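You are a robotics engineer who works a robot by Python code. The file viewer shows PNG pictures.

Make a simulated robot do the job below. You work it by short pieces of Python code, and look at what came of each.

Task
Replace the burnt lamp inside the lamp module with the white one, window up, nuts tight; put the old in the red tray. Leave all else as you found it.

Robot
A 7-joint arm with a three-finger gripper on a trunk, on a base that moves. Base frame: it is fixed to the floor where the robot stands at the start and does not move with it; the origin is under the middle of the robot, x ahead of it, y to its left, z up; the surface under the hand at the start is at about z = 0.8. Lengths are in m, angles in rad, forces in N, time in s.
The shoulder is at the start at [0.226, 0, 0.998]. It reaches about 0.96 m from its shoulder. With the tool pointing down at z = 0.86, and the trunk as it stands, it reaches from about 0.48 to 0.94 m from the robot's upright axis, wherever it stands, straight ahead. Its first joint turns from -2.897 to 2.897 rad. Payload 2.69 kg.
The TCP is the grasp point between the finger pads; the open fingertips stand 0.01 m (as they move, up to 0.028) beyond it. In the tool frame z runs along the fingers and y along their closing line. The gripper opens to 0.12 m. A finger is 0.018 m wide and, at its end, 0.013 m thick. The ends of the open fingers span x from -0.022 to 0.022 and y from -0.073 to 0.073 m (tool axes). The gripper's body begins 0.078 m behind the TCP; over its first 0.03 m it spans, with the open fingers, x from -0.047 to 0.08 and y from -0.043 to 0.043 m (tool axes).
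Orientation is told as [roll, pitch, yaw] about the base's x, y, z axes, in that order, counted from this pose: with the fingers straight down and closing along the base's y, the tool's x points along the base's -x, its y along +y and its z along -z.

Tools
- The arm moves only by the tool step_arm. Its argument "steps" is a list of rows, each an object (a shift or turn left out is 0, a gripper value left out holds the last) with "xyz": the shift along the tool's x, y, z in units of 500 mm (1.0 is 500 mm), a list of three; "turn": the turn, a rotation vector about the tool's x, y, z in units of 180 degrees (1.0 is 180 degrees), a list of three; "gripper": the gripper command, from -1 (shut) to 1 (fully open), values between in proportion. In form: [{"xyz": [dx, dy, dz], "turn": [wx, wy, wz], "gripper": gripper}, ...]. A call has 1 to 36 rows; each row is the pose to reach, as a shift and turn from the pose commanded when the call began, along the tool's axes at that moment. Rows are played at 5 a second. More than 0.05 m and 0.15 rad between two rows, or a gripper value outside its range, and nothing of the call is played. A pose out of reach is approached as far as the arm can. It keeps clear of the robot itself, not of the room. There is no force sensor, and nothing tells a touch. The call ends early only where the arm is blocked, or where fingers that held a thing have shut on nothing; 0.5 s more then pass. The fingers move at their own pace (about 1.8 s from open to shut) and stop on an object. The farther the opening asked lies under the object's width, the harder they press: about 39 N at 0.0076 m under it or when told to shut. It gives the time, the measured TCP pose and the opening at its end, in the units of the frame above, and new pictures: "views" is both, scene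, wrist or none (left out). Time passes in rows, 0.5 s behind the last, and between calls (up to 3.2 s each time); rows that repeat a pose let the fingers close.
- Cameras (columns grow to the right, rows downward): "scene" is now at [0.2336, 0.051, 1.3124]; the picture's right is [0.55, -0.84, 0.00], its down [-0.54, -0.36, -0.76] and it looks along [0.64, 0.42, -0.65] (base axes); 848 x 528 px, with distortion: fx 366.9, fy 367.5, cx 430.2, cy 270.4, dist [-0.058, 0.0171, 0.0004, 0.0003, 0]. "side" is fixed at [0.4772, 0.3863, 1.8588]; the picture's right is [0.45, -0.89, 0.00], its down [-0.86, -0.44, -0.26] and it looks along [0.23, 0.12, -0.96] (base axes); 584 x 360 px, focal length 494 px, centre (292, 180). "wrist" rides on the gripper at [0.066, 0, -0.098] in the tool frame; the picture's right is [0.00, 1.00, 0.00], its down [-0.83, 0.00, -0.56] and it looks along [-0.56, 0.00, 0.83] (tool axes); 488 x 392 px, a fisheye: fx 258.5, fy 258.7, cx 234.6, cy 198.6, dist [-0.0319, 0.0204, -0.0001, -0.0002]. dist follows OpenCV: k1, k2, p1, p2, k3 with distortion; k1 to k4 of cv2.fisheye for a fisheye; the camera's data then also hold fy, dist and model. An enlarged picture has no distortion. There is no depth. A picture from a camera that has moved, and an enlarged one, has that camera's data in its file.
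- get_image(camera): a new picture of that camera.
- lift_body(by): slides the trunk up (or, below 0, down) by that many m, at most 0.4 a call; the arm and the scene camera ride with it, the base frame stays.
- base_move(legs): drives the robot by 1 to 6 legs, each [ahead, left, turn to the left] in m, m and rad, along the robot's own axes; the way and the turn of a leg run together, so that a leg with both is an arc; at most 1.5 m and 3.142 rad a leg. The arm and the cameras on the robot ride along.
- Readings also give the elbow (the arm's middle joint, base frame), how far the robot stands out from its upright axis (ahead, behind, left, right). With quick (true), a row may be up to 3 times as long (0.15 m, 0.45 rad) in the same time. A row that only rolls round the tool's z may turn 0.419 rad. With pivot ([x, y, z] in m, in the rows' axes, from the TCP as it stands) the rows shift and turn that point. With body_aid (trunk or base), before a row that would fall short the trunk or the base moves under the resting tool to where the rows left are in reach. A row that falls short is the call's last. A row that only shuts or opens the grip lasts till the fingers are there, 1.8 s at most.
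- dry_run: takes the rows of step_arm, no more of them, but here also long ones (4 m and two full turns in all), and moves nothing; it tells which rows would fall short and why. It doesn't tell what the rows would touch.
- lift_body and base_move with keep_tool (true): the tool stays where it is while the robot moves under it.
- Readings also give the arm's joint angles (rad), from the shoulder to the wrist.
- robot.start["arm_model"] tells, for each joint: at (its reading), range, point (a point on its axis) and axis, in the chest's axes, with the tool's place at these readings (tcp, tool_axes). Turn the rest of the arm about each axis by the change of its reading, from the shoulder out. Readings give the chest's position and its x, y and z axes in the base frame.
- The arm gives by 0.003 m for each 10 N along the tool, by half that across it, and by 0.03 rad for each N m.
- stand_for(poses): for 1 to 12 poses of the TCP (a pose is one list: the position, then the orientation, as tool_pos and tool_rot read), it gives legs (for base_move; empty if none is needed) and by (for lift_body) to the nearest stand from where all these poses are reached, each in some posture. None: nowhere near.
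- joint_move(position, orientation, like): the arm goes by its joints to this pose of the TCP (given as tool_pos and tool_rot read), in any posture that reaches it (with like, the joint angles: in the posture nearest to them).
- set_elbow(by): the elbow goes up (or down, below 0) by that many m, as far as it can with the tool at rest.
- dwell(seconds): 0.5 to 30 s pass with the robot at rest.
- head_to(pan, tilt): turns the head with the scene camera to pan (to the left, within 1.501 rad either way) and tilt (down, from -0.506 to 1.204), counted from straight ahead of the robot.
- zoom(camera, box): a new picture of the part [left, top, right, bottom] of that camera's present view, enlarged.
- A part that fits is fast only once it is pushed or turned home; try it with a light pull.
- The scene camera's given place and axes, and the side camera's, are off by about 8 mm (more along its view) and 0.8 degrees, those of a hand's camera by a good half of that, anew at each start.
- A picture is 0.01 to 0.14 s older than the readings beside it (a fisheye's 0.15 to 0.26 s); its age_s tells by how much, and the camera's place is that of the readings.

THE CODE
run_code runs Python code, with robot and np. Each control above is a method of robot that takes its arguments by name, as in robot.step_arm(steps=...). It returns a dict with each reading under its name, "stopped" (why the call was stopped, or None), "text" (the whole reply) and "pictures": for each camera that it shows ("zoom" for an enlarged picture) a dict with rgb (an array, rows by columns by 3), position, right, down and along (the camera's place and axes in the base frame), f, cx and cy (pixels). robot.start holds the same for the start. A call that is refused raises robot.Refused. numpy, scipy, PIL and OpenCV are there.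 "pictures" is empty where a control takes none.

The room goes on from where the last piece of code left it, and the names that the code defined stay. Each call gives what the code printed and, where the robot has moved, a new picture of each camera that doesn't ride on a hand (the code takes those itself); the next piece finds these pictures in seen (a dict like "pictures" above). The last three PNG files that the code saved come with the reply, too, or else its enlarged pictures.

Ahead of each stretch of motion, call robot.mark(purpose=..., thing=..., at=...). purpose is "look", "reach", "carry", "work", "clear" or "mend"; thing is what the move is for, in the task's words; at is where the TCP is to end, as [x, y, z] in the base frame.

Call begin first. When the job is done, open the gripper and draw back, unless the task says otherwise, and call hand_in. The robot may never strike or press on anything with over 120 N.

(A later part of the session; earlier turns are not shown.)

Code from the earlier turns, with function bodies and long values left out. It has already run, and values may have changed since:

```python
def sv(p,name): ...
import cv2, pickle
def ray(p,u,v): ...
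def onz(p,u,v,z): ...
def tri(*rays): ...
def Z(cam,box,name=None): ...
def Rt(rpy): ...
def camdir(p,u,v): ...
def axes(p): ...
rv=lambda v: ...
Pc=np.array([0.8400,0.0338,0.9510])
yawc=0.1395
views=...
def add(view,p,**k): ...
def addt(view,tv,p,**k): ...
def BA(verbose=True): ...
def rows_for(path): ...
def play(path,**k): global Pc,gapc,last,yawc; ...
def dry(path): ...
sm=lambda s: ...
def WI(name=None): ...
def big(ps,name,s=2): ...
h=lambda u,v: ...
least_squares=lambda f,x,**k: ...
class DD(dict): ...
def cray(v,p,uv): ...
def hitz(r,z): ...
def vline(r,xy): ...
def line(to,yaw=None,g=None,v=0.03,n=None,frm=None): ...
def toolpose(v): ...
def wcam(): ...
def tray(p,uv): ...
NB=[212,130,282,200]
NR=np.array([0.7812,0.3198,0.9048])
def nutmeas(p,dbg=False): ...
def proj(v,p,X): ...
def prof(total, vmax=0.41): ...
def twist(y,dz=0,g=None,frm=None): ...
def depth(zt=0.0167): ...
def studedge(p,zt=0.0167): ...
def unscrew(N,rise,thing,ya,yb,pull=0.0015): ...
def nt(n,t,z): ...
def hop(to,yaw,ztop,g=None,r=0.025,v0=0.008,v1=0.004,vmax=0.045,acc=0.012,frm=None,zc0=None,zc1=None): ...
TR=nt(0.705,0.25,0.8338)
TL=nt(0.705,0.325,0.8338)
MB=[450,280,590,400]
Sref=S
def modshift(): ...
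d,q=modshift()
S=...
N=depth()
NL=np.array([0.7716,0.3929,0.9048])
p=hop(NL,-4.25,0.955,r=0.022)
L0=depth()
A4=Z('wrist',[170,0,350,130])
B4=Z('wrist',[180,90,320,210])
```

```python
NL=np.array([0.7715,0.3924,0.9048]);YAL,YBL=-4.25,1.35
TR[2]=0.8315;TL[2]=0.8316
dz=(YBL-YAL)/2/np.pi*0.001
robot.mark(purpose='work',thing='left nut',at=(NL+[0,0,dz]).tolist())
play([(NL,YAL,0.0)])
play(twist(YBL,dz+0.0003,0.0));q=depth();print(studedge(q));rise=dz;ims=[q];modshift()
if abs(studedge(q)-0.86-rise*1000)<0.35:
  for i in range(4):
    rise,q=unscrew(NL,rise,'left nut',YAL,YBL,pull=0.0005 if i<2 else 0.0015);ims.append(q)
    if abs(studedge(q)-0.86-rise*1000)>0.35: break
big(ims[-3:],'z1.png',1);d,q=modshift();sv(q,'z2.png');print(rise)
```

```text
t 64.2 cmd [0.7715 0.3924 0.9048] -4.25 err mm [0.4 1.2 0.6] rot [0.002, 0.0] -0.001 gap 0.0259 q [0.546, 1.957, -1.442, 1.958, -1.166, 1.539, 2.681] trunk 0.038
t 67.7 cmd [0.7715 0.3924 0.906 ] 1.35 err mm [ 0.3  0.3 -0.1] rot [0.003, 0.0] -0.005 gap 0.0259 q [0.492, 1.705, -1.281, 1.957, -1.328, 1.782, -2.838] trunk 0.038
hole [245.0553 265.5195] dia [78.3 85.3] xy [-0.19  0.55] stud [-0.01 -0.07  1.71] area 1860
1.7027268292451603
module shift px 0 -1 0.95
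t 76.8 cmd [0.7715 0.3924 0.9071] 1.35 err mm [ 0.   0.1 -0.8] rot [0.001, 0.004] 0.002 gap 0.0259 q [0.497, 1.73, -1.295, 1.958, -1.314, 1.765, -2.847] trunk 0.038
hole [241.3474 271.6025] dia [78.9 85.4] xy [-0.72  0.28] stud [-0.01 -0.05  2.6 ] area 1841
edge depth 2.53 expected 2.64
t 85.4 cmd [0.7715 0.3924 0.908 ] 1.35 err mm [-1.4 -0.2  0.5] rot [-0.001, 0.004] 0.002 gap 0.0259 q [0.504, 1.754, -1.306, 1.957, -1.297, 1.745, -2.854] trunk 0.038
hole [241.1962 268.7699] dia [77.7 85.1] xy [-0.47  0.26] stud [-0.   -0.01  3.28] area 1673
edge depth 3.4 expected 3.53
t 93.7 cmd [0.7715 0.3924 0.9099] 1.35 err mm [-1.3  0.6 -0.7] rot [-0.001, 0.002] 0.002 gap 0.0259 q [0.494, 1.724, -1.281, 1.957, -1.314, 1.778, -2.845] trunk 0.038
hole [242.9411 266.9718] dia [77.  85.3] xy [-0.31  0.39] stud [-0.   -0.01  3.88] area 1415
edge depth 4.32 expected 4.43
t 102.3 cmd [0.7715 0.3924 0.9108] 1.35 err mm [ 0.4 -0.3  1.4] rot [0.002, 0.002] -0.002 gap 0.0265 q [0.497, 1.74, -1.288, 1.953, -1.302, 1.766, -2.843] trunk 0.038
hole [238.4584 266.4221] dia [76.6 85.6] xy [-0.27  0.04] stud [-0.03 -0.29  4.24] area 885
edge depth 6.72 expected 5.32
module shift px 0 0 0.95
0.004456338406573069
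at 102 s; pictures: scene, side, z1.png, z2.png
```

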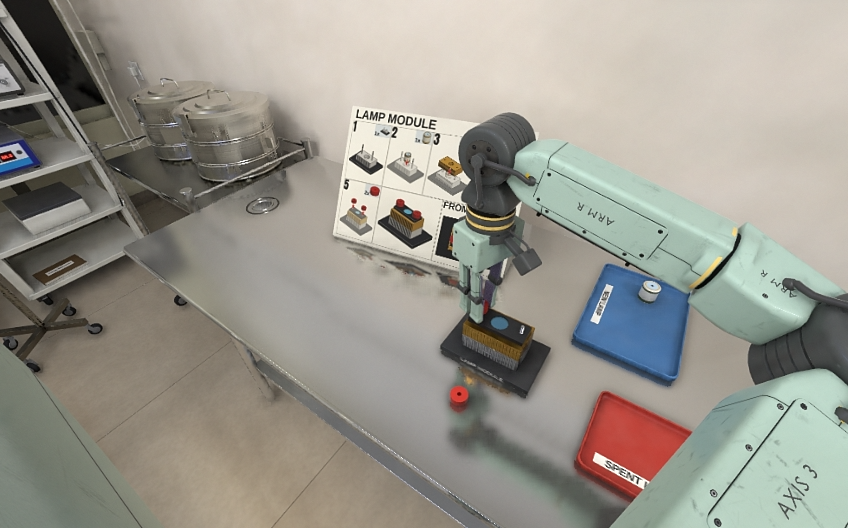

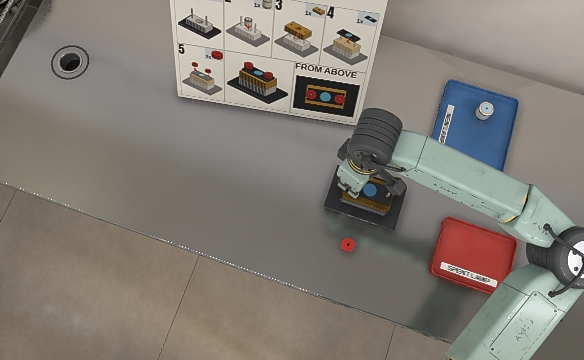

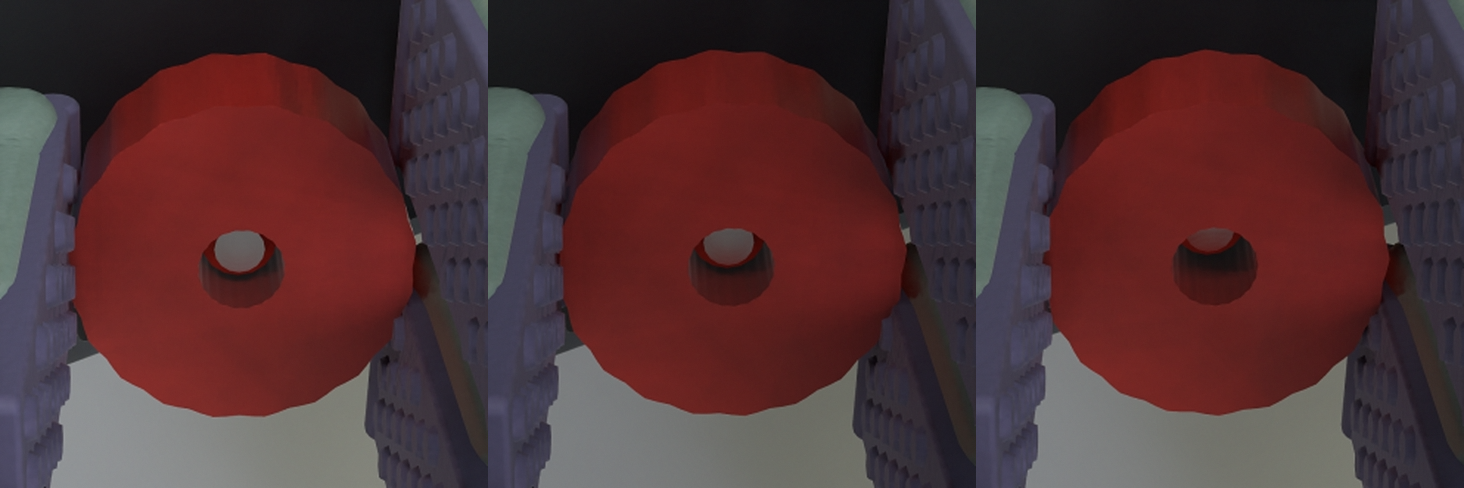

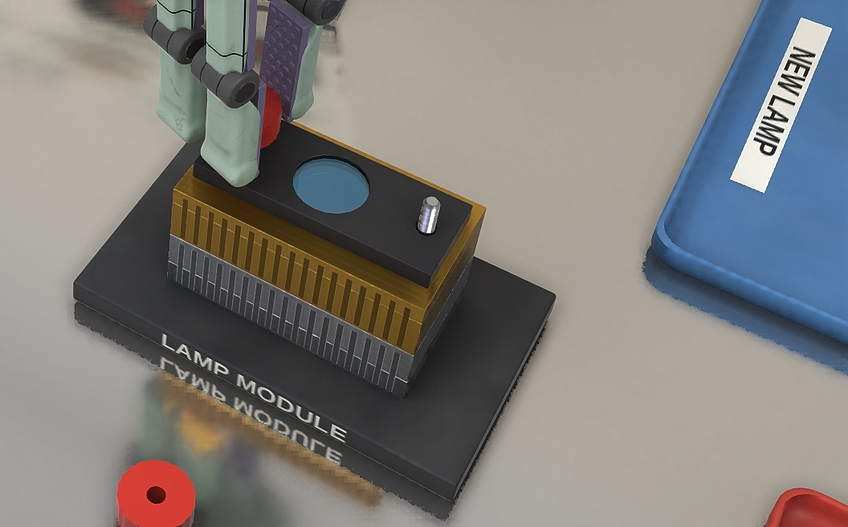

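```python
robot.mark(purpose='carry',thing='left nut',at=TL.tolist())
play(line(Pc+[0,0,0.012],n=2))
d,q=modshift()
assert d<3
play(hop(TL,-0.1,0.95,r=0.022))
a=depth()
robot.mark(purpose='clear',thing='left nut',at=TL.tolist())
play([(Pc.copy(),yawc,0.044)])
b=depth()
MC=(NL+NR)/2;YM=np.arctan2(NR[0]-NL[0],NL[1]-NR[1])-np.pi/2;print(MC,YM)
Hp=np.array([MC[0],MC[1],0.925])
robot.mark(purpose='reach',thing='window plate of the lamp module',at=Hp.tolist())
p=hop(Hp,YM,0.95,r=0.022);p=[(x,y,0.056 if x[2]>0.87 else None) for x,y,_ in p]
play(p)
views['w5']=('wrist',Pc.copy(),Rt([0,0,yawc]))
w=WI('w.png')
A5=Z('wrist',[170,10,330,150]);B5=Z('wrist',[180,100,320,240]);big([A5,B5],'z1.png')
S5=Z('scene',MB,'z2.png')
```

```text
t 103.8 cmd [0.7715 0.3924 0.9228] 1.35 err mm [-1.1  0.1 -0.8] rot [0.002, 0.003] 0.0 gap 0.0265 q [0.494, 1.752, -1.272, 1.941, -1.286, 1.78, -2.847] trunk 0.038
module shift px 0 0 0.94
t 107.7 cmd [0.6528 0.4202 0.8316] -0.1 err mm [-1.1 -0.9  1.1] rot [-0.005, 0.001] 0.003 gap 0.0265 q [0.398, 1.845, -1.492, 2.243, -1.304, 1.464, -1.063] trunk 0.038
hole [238.2368 266.3487] dia [76.9 85.9] xy [-0.26  0.02] stud [-0.   -0.03  0.03] area 4470
t 108.5 cmd [0.6528 0.4202 0.8316] -0.1 err mm [-1.3 -1.   1. ] rot [0.0, -0.001] 0.003 gap 0.0441 q [0.4, 1.845, -1.492, 2.248, -1.307, 1.463, -1.059] trunk 0.038
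hole [238.4529 268.1512] dia [76.9 85.8] xy [-0.42  0.04] stud [-0.01 -0.07  0.06] area 4460
[0.7763 0.3561 0.9048] -1.4379741340934276
t 112.1 cmd [0.7763 0.3561 0.925 ] -1.438 err mm [-0.4  0.   0.9] rot [-0.004, 0.002] -0.004 gap 0.056 q [0.641, 1.881, -1.325, 1.993, -1.183, 1.655, -0.152] trunk 0.038
at 112 s; pictures: scene, side, w.png, z1.png, z2.png
```

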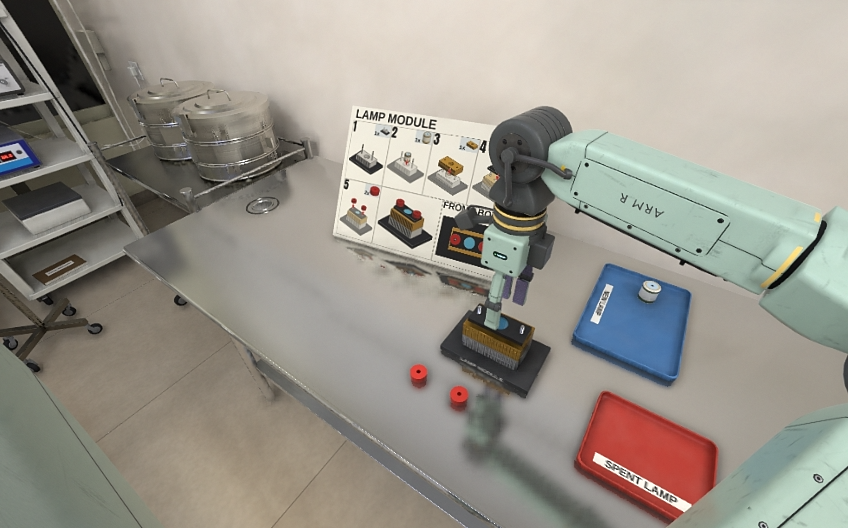

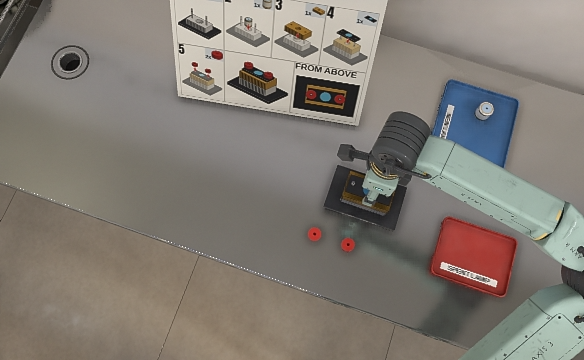

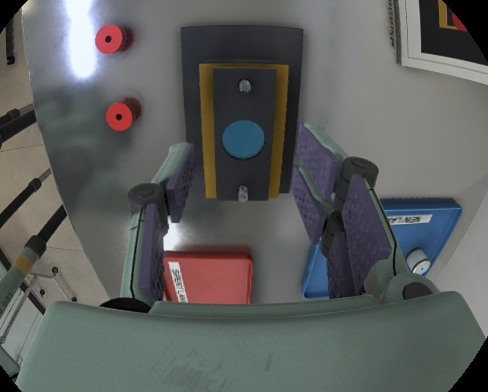

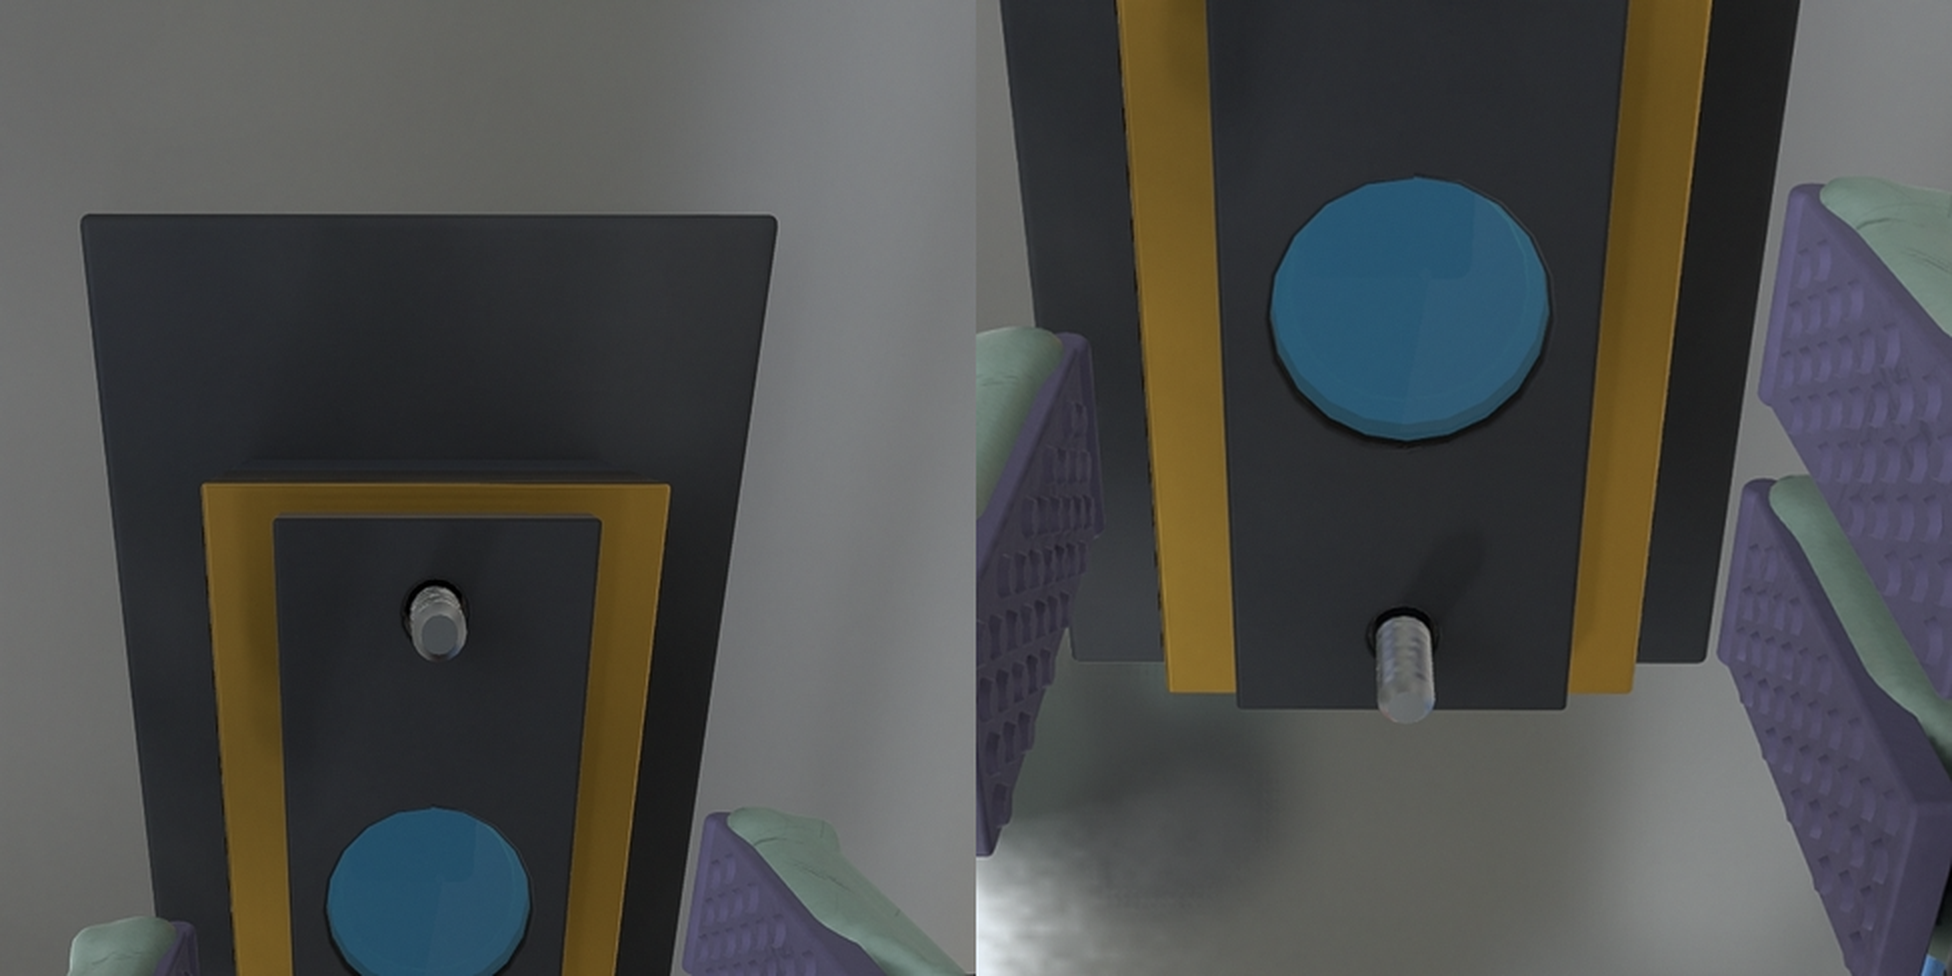

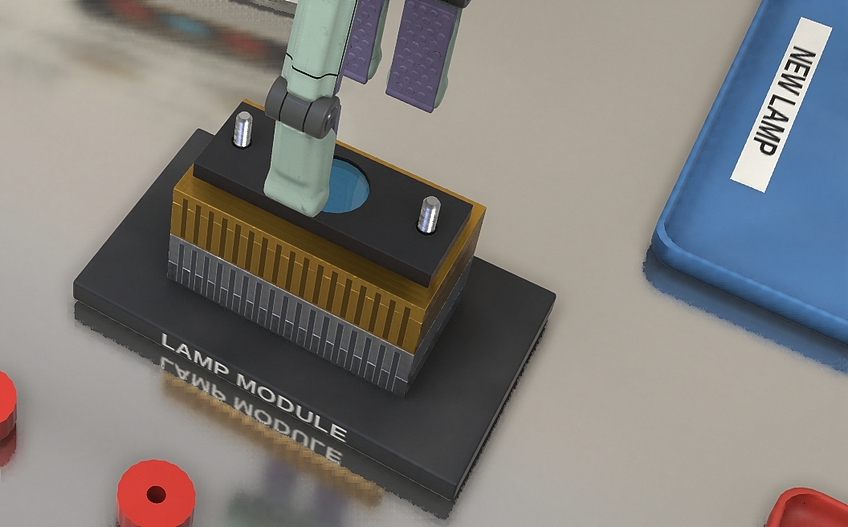

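```python
add('w4',A4,brBR=h(425,147),brFR=h(881,372),plBR=h(501,204),plFR=h(826,362),baseFR=h(967,226),stR=h(662,389))
add('w4',B4,nutL=h(1436,623),brFL=h(1635,708),baseFL=h(1632,738),plBL=h(1200,579))
add('w5',A5,baseFL=h(81,215),baseBL=h(778,216),brFL=h(202,485),brBL=h(671,485),plFL=h(273,518),plBL=h(601,519),stL=h(439,635),hL=h(435,614))
add('w5',B5,baseFR=h(1072,662),baseBR=h(1705,663),brFR=h(1170,692),brBR=h(1633,693),plFR=h(1238,709),plBR=h(1566,710),stR=h(1406,706),hR=h(1403.5,636))
add('sc1',S5,stL=(243.5,115.5),stR=(431,201),hL=(241.5,141),hR=(427.5,228.5),brBL=(247,98))
addt('w5','w5',B5,t_56_0=h(1087,338),t_56_1=h(1104,531),t_56_2=h(1789,186),t_56_3=h(1758,396),t_56_4=h(1743,481),t_56_5=h(1717,658))
Q,C=BA(False)
for k in ['m_wrist','v_w1','v_w2','v_w3','v_w4','v_w5','t_45','t_56','nutR','nutL','stL','stR','hL','hR','plFR','plFL','plBR','plBL','brFR','brFL','brBR','brBL','midFR','baseFR','lamp','bl1','rl1']: print(k,Q[k])
p,R=toolpose('w5')
for k in ['stL','stR','hL','hR','plFR','plFL','plBR','plBL','brFR','brFL','brBR','brBL']:print(k,R.T@(Q[k]-p))
```

```text
m_wrist [-0.0071  0.0076 -0.0016  0.0023  0.0065 -0.0042]
v_w1 [-0.0005 -0.0003  0.0002 -0.0001 -0.0012  0.0012]
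v_w2 [-0.      0.     -0.     -0.001   0.0003  0.0184]
v_w3 [ 0.0005 -0.0006  0.0002 -0.0002  0.0002  0.0046]
v_w4 [ 0.0005  0.0002  0.0015 -0.0002  0.0006 -0.0004]
v_w5 [ 0.0002 -0.0004  0.0003  0.0002  0.0019 -0.0029]
t_45 [0.0229 0.0272]
t_56 [0.0281 0.0265]
nutR [0.7811 0.3198 0.8877]
nutL [0.7713 0.393  0.8877]
stL [0.7709 0.3929 0.8865]
stR [0.7809 0.3198 0.8863]
hL [0.771  0.3929 0.8726]
hR [0.7812 0.3192 0.8714]
plFR [0.7639 0.3076 0.8726]
plFL [0.7511 0.4001 0.8727]
plBR [0.8012 0.3125 0.8722]
plBL [0.7884 0.4052 0.8726]
brFR [0.7554 0.3034 0.8646]
brFL [0.7419 0.4018 0.8647]
brBR [0.8105 0.3109 0.8647]
brBL [0.7969 0.4092 0.8649]
midFR [0.7556 0.3033 0.8389]
baseFR [0.7379 0.2712 0.8116]
lamp [1.0751 0.2008 0.8372]
bl1 [1.0642 0.277  0.8036]
rl1 [0.7231 0.1542 0.8034]
stL [ 0.0376 -0.0007  0.0388]
stR [-0.0362 -0.0003  0.039 ]
hL [ 0.0376 -0.0006  0.0527]
hR [-0.0368  0.      0.0538]
plFR [-0.0461 -0.0186  0.0527]
plFL [ 0.0473 -0.0193  0.0527]
plBR [-0.046  0.019  0.053]
plBL [0.0476 0.0183 0.0527]
brFR [-0.0491 -0.0276  0.0607]
brFL [ 0.0502 -0.0283  0.0607]
brBR [-0.0488  0.028   0.0605]
brBL [0.0504 0.0273 0.0603]
at 112 s; pictures: none, as the robot has not moved
```

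```python
YM=-1.433;GP=np.array([0.7759,0.3566,0.8936])
robot.mark(purpose='reach',thing='window plate of the lamp module',at=GP.tolist())
def ease(to,yaw=None,g=None,v=0.01,frm=None):
    p0,y0=(Pc,yawc) if frm is None else (np.array(frm[0]),frm[1]);to=np.array(to,float);yaw=y0 if yaw is None else yaw
    n=max(0,int(np.ceil(np.linalg.norm(to-p0)/v-1.4)));w=np.array([0.6]+[1]*n+[0.6,0.2]);s=np.cumsum(w)/w.sum()
    return [(p0+(to-p0)*k,y0+(yaw-y0)*k,g) for k in s]
play(ease(GP))
PB=[160,30,340,240]
P0=Z('wrist',PB)
play([(GP,YM,0.030)])
P1=Z('wrist',PB);big([P0,P1],'z1.png')
HB=[215,65,285,135];P1h=Z('wrist',HB,'z3.png')
S=Z('scene',MB,'z2.png')
```

```text
t 113.4 cmd [0.7759 0.3566 0.8936] -1.438 err mm [ 0.1 -0.4  0.1] rot [-0.004, 0.001] -0.002 gap 0.056 q [0.641, 1.847, -1.381, 2.03, -1.236, 1.611, -0.14] trunk 0.038
t 114.3 cmd [0.7759 0.3566 0.8936] -1.433 err mm [ 0.6 -0.5  0.6] rot [0.001, 0.002] 0.002 gap 0.0383 q [0.641, 1.847, -1.381, 2.03, -1.239, 1.613, -0.148] trunk 0.038
at 114 s; pictures: scene, side, z1.png, z3.png, z2.png
```

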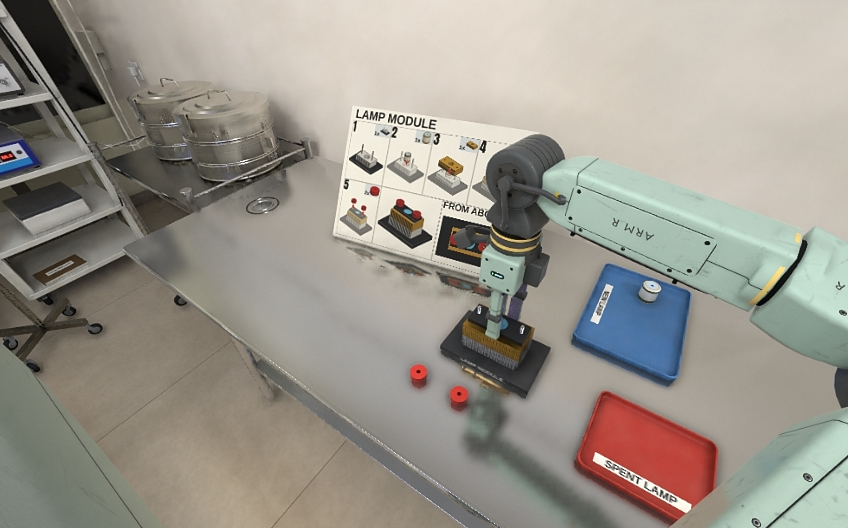

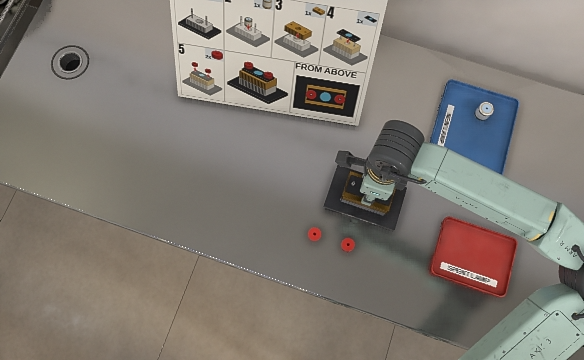

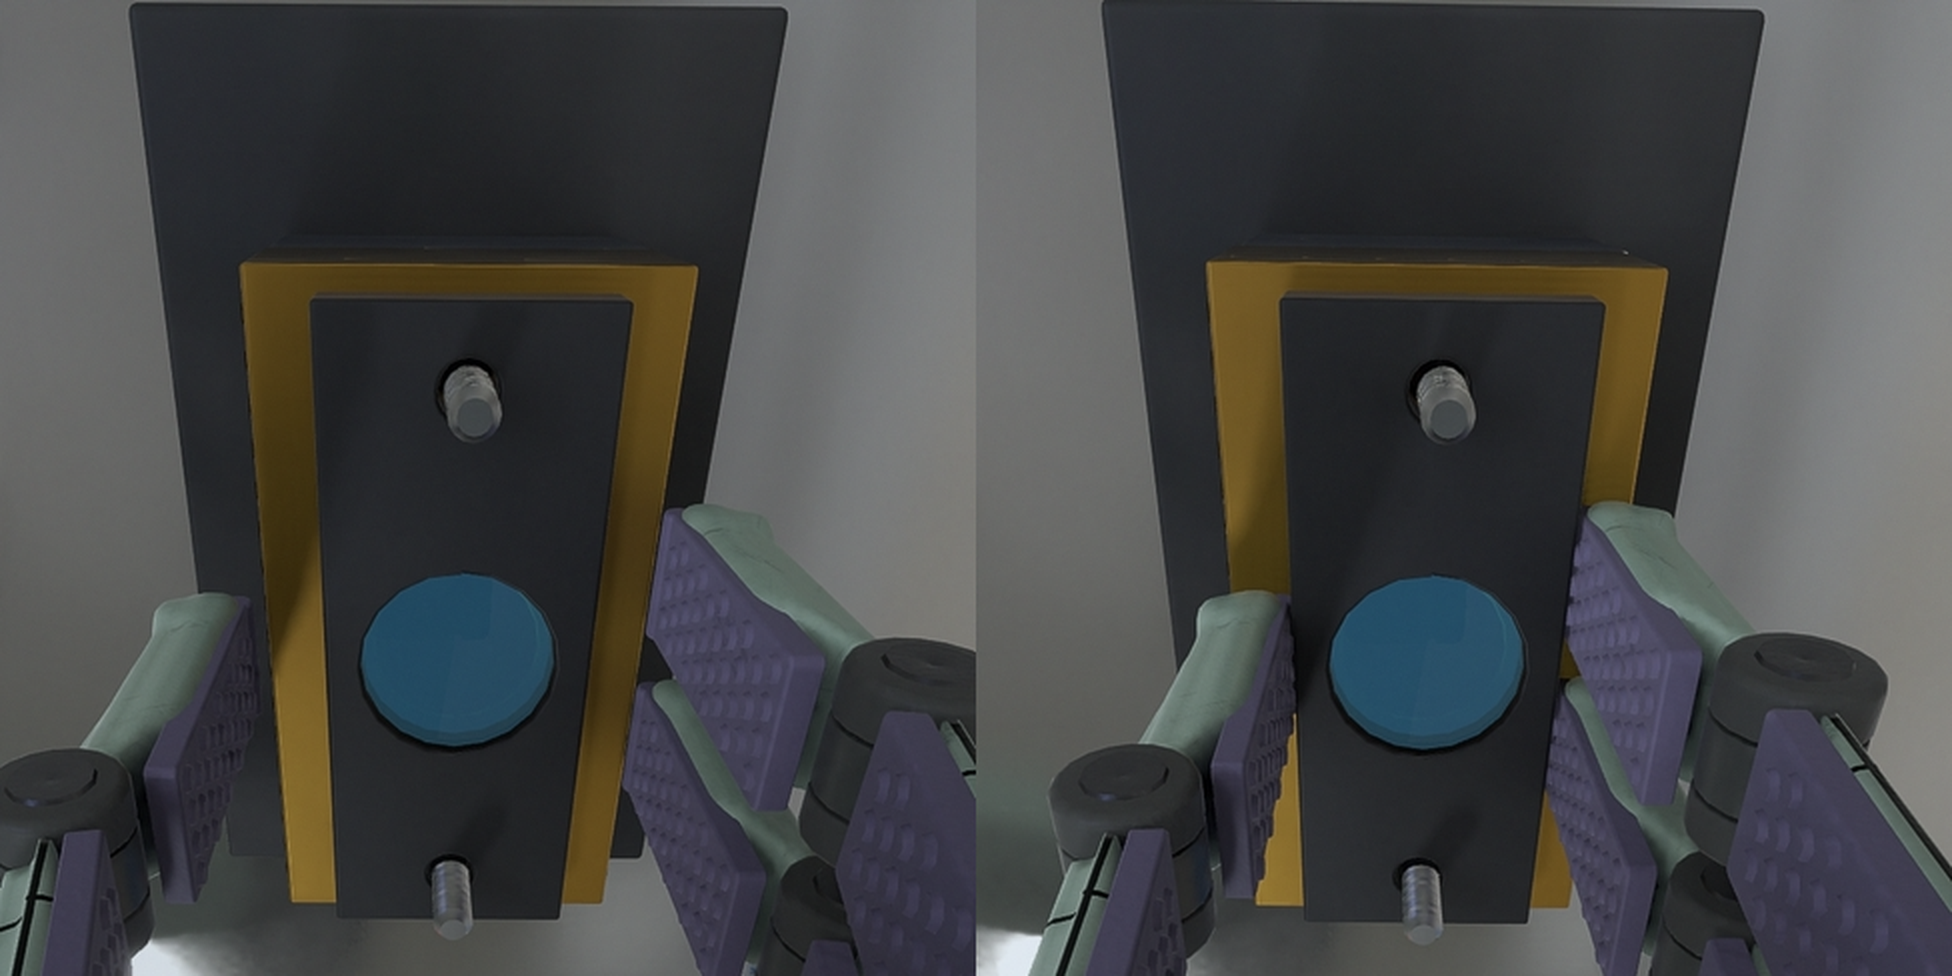

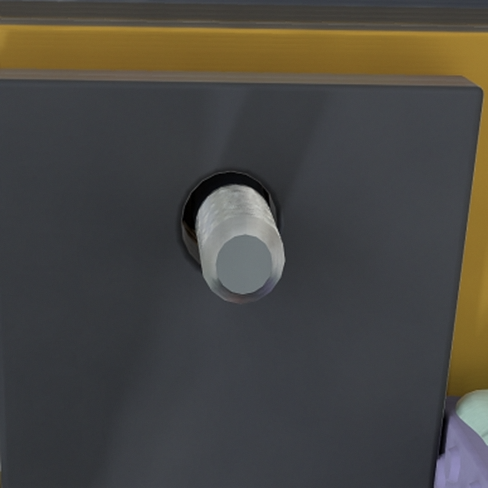

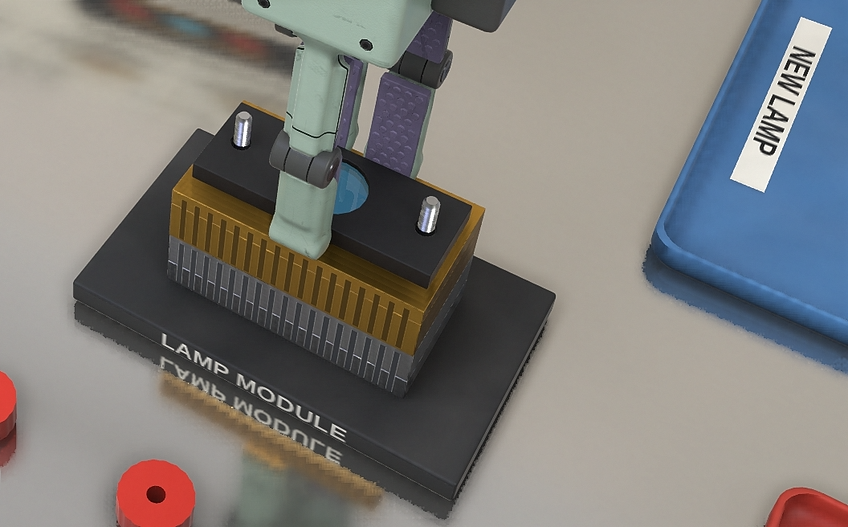

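```python
TP=nt(0.70,0.45,0.8287);TB=nt(0.815,0.45,0.83)
robot.mark(purpose='carry',thing='window plate of the lamp module',at=TP.tolist())
play(ease(GP+[0,0,0.025],v=0.008))
P2=Z('wrist',PB);P2h=Z('wrist',HB);PS2=Z('scene',MB,'z2.png');d,_=modshift();assert d<4
play(hop(TP,YM,0.95,r=0.022))
P3=Z('wrist',PB);big([P2,P2h,P3],'z1.png',1)
S=Z('scene',[300,290,450,410],'z3.png')
```

```text
t 115.6 cmd [0.7759 0.3566 0.9186] -1.433 err mm [-0.9 -0.5  0.1] rot [0.001, 0.002] 0.003 gap 0.0383 q [0.641, 1.874, -1.335, 2.005, -1.196, 1.644, -0.157] trunk 0.038
module shift px 0 0 0.93
t 118.9 cmd [0.6304 0.5433 0.8287] -1.433 err mm [-1.  -0.7  0.9] rot [0.001, 0.002] 0.003 gap 0.0383 q [0.024, 1.782, -1.545, 1.941, -1.363, 1.517, 0.342] trunk 0.038
at 119 s; pictures: scene, side, z2.png, z1.png, z3.png
```

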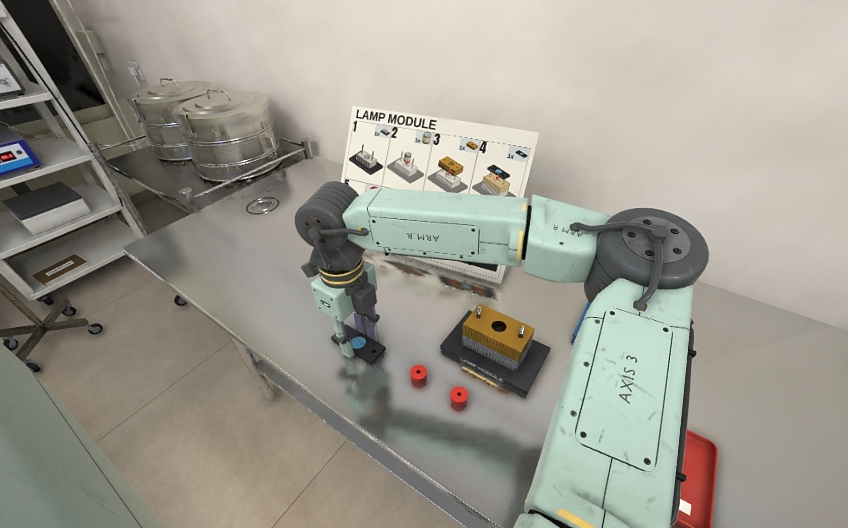

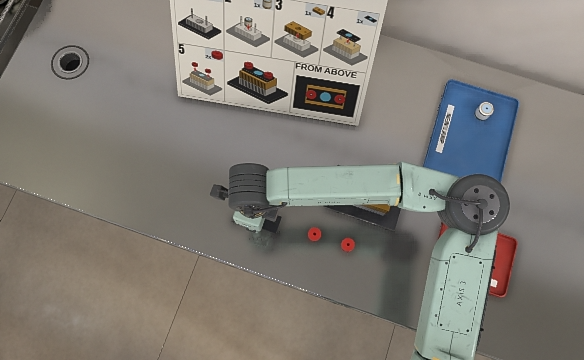

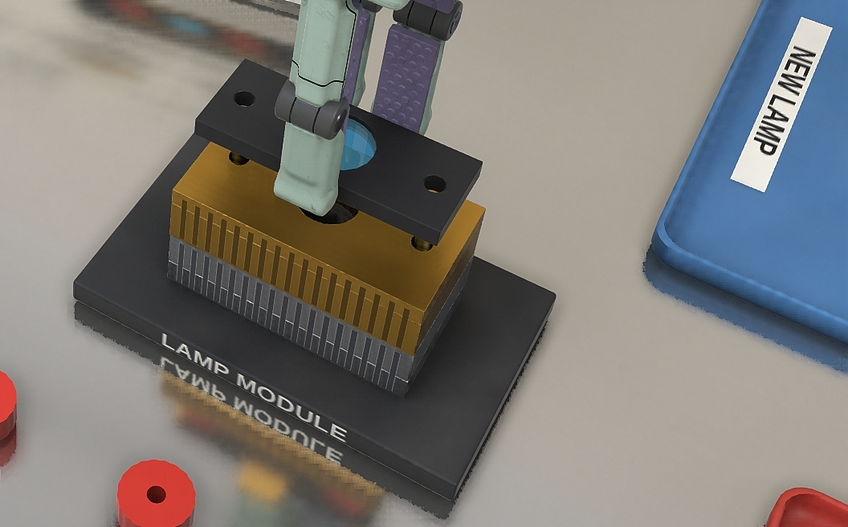

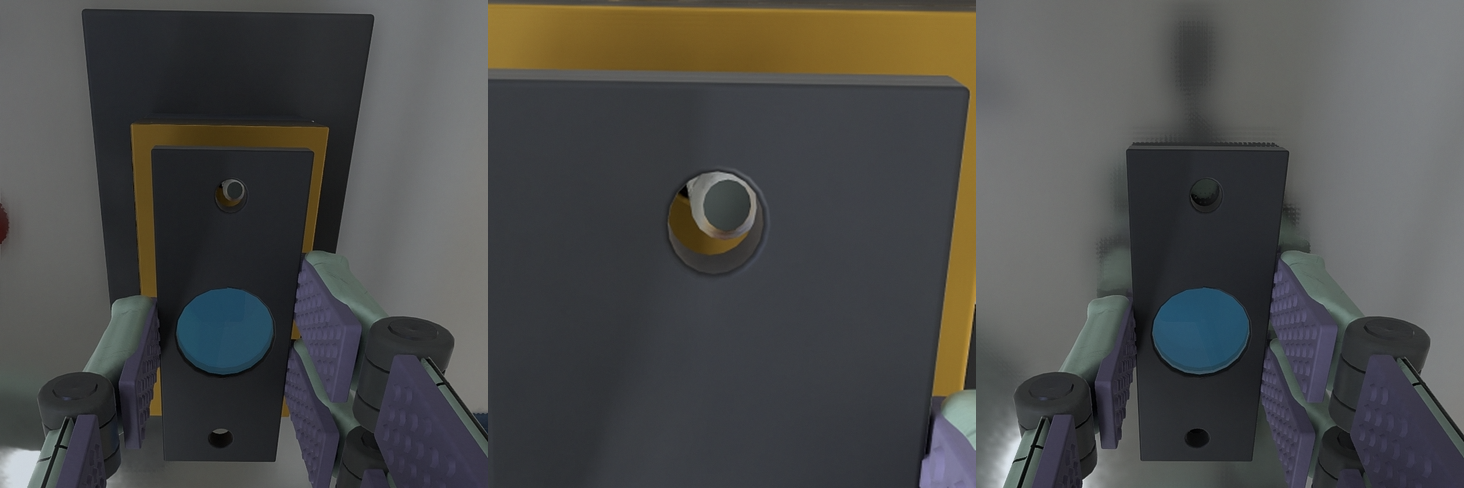

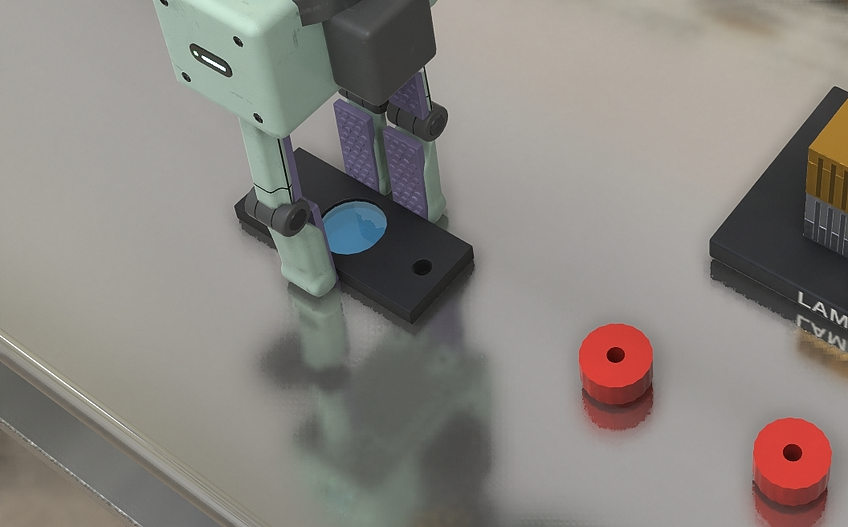

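```python
robot.mark(purpose='clear',thing='window plate of the lamp module',at=TP.tolist())
play([(Pc.copy(),yawc,0.056)])
P4=Z('wrist',PB)
GB=np.array([0.7762,0.3566,0.8705])
robot.mark(purpose='reach',thing='brass block of the lamp module',at=GB.tolist())
play(hop(GB,YM,0.945,g=0.076,r=0.022))
BB=[140,20,360,275]
B0=Z('wrist',BB);big([P3,P4,B0],'z1.png',1);S=Z('scene',MB,'z2.png')
views['w6']=('wrist',Pc.copy(),Rt([0,0,yawc]));big([B0],'z3.png')
```

```text
t 119.7 cmd [0.6304 0.5433 0.8287] -1.433 err mm [-1.2 -0.8  0.9] rot [0.001, 0.002] 0.003 gap 0.0562 q [0.026, 1.782, -1.545, 1.943, -1.365, 1.517, 0.342] trunk 0.038
t 123.4 cmd [0.7762 0.3566 0.8705] -1.433 err mm [-0.1  0.3  0.2] rot [0.001, 0.002] 0.002 gap 0.0761 q [0.628, 1.765, -1.396, 2.051, -1.318, 1.632, -0.124] trunk 0.038
at 123 s; pictures: scene, side, z1.png, z2.png, z3.png
```

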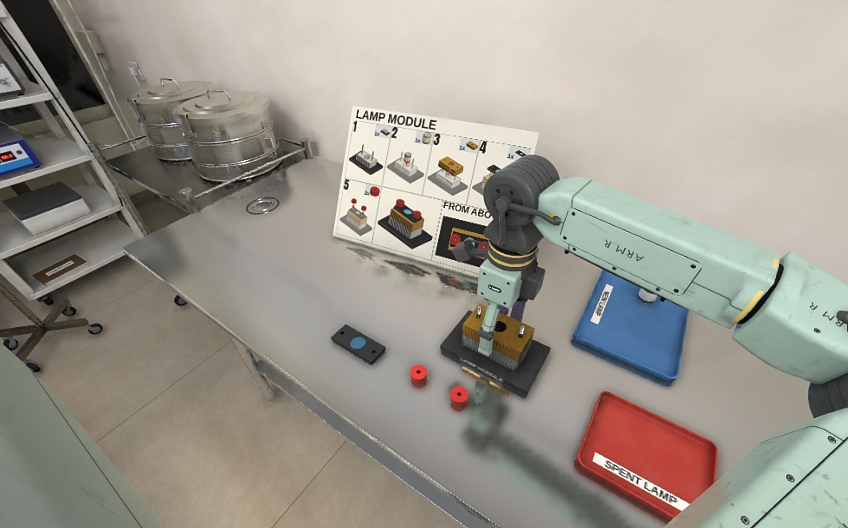

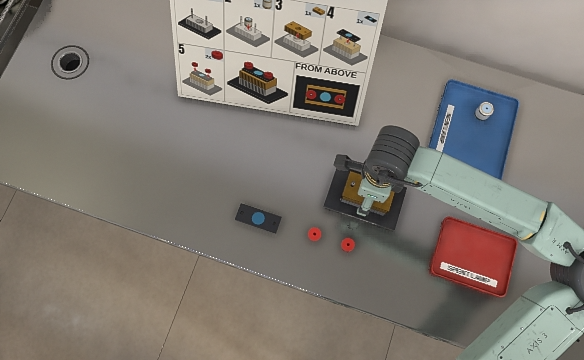

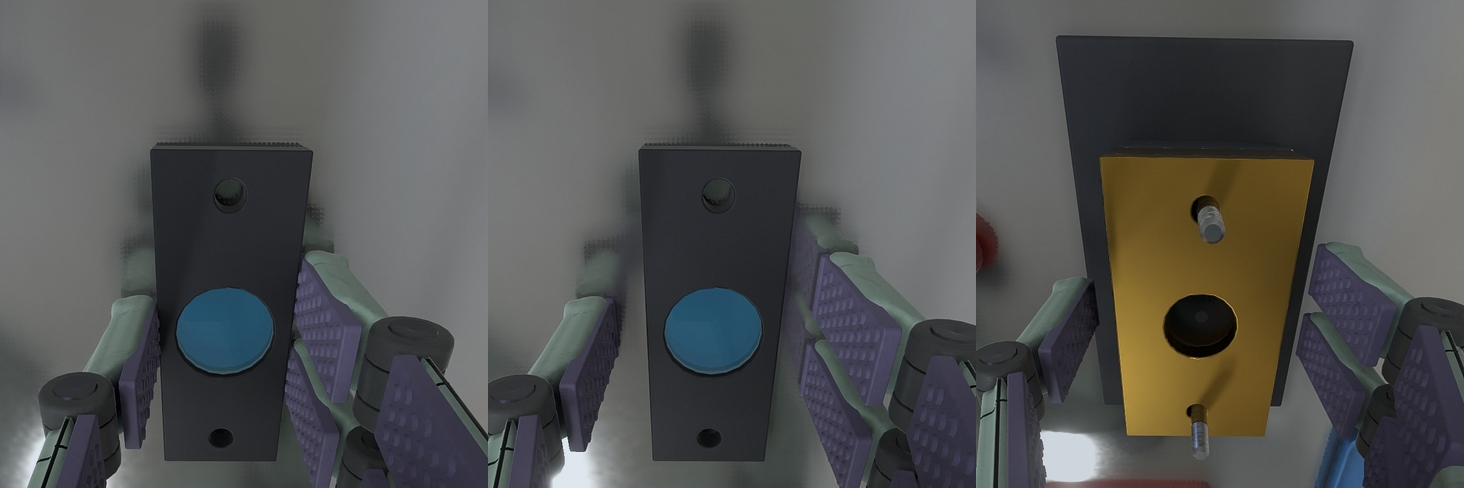

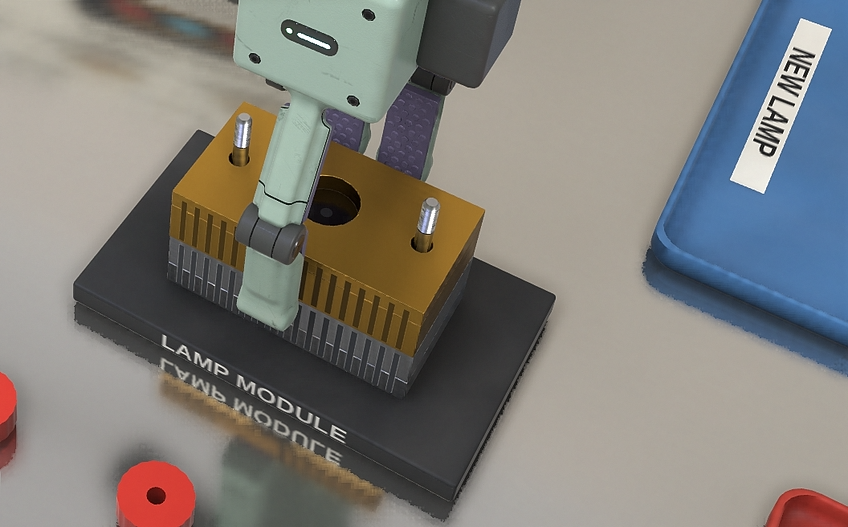

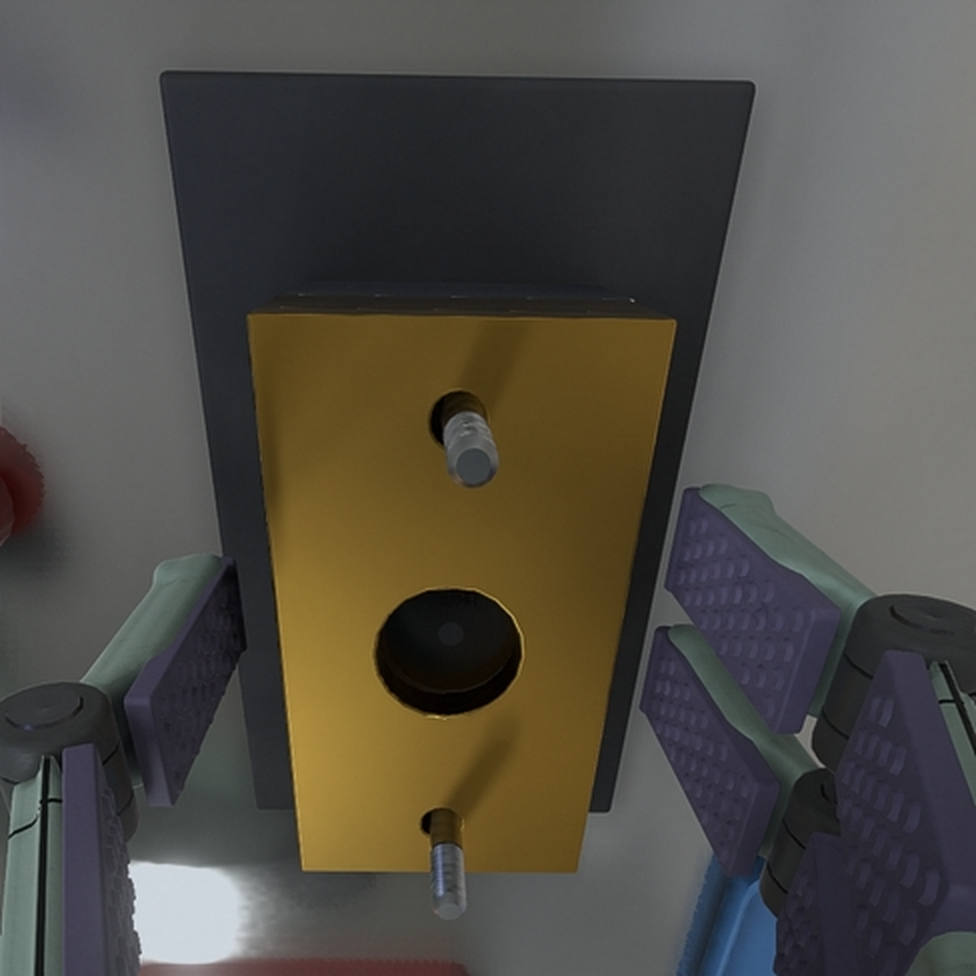

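```python
play([(GB,YM,0.04)])
B1=Z('wrist',BB)
TB[2]=0.7998+(GB[2]-0.8389)
robot.mark(purpose='carry',thing='brass block of the lamp module',at=TB.tolist())
play(ease(GB+[0,0,0.051],v=0.008))
B2=Z('wrist',BB);HB2=[215,70,285,140];B2h=Z('wrist',HB2);BS2=Z('scene',MB,'z2.png');big([B1,B2],'z1.png');big([B2h],'z3.png',1)
```

```text
t 124.4 cmd [0.7762 0.3566 0.8705] -1.433 err mm [-0.2  0.2  0.3] rot [0.001, 0.002] 0.002 gap 0.056 q [0.628, 1.765, -1.396, 2.051, -1.318, 1.632, -0.124] trunk 0.038
t 126.4 cmd [0.7762 0.3566 0.9215] -1.433 err mm [ 0.6  0.9 -0.6] rot [0.001, 0.002] 0.002 gap 0.056 q [0.625, 1.827, -1.304, 1.997, -1.223, 1.696, -0.141] trunk 0.038
at 126 s; pictures: scene, side, z2.png, z1.png, z3.png
```

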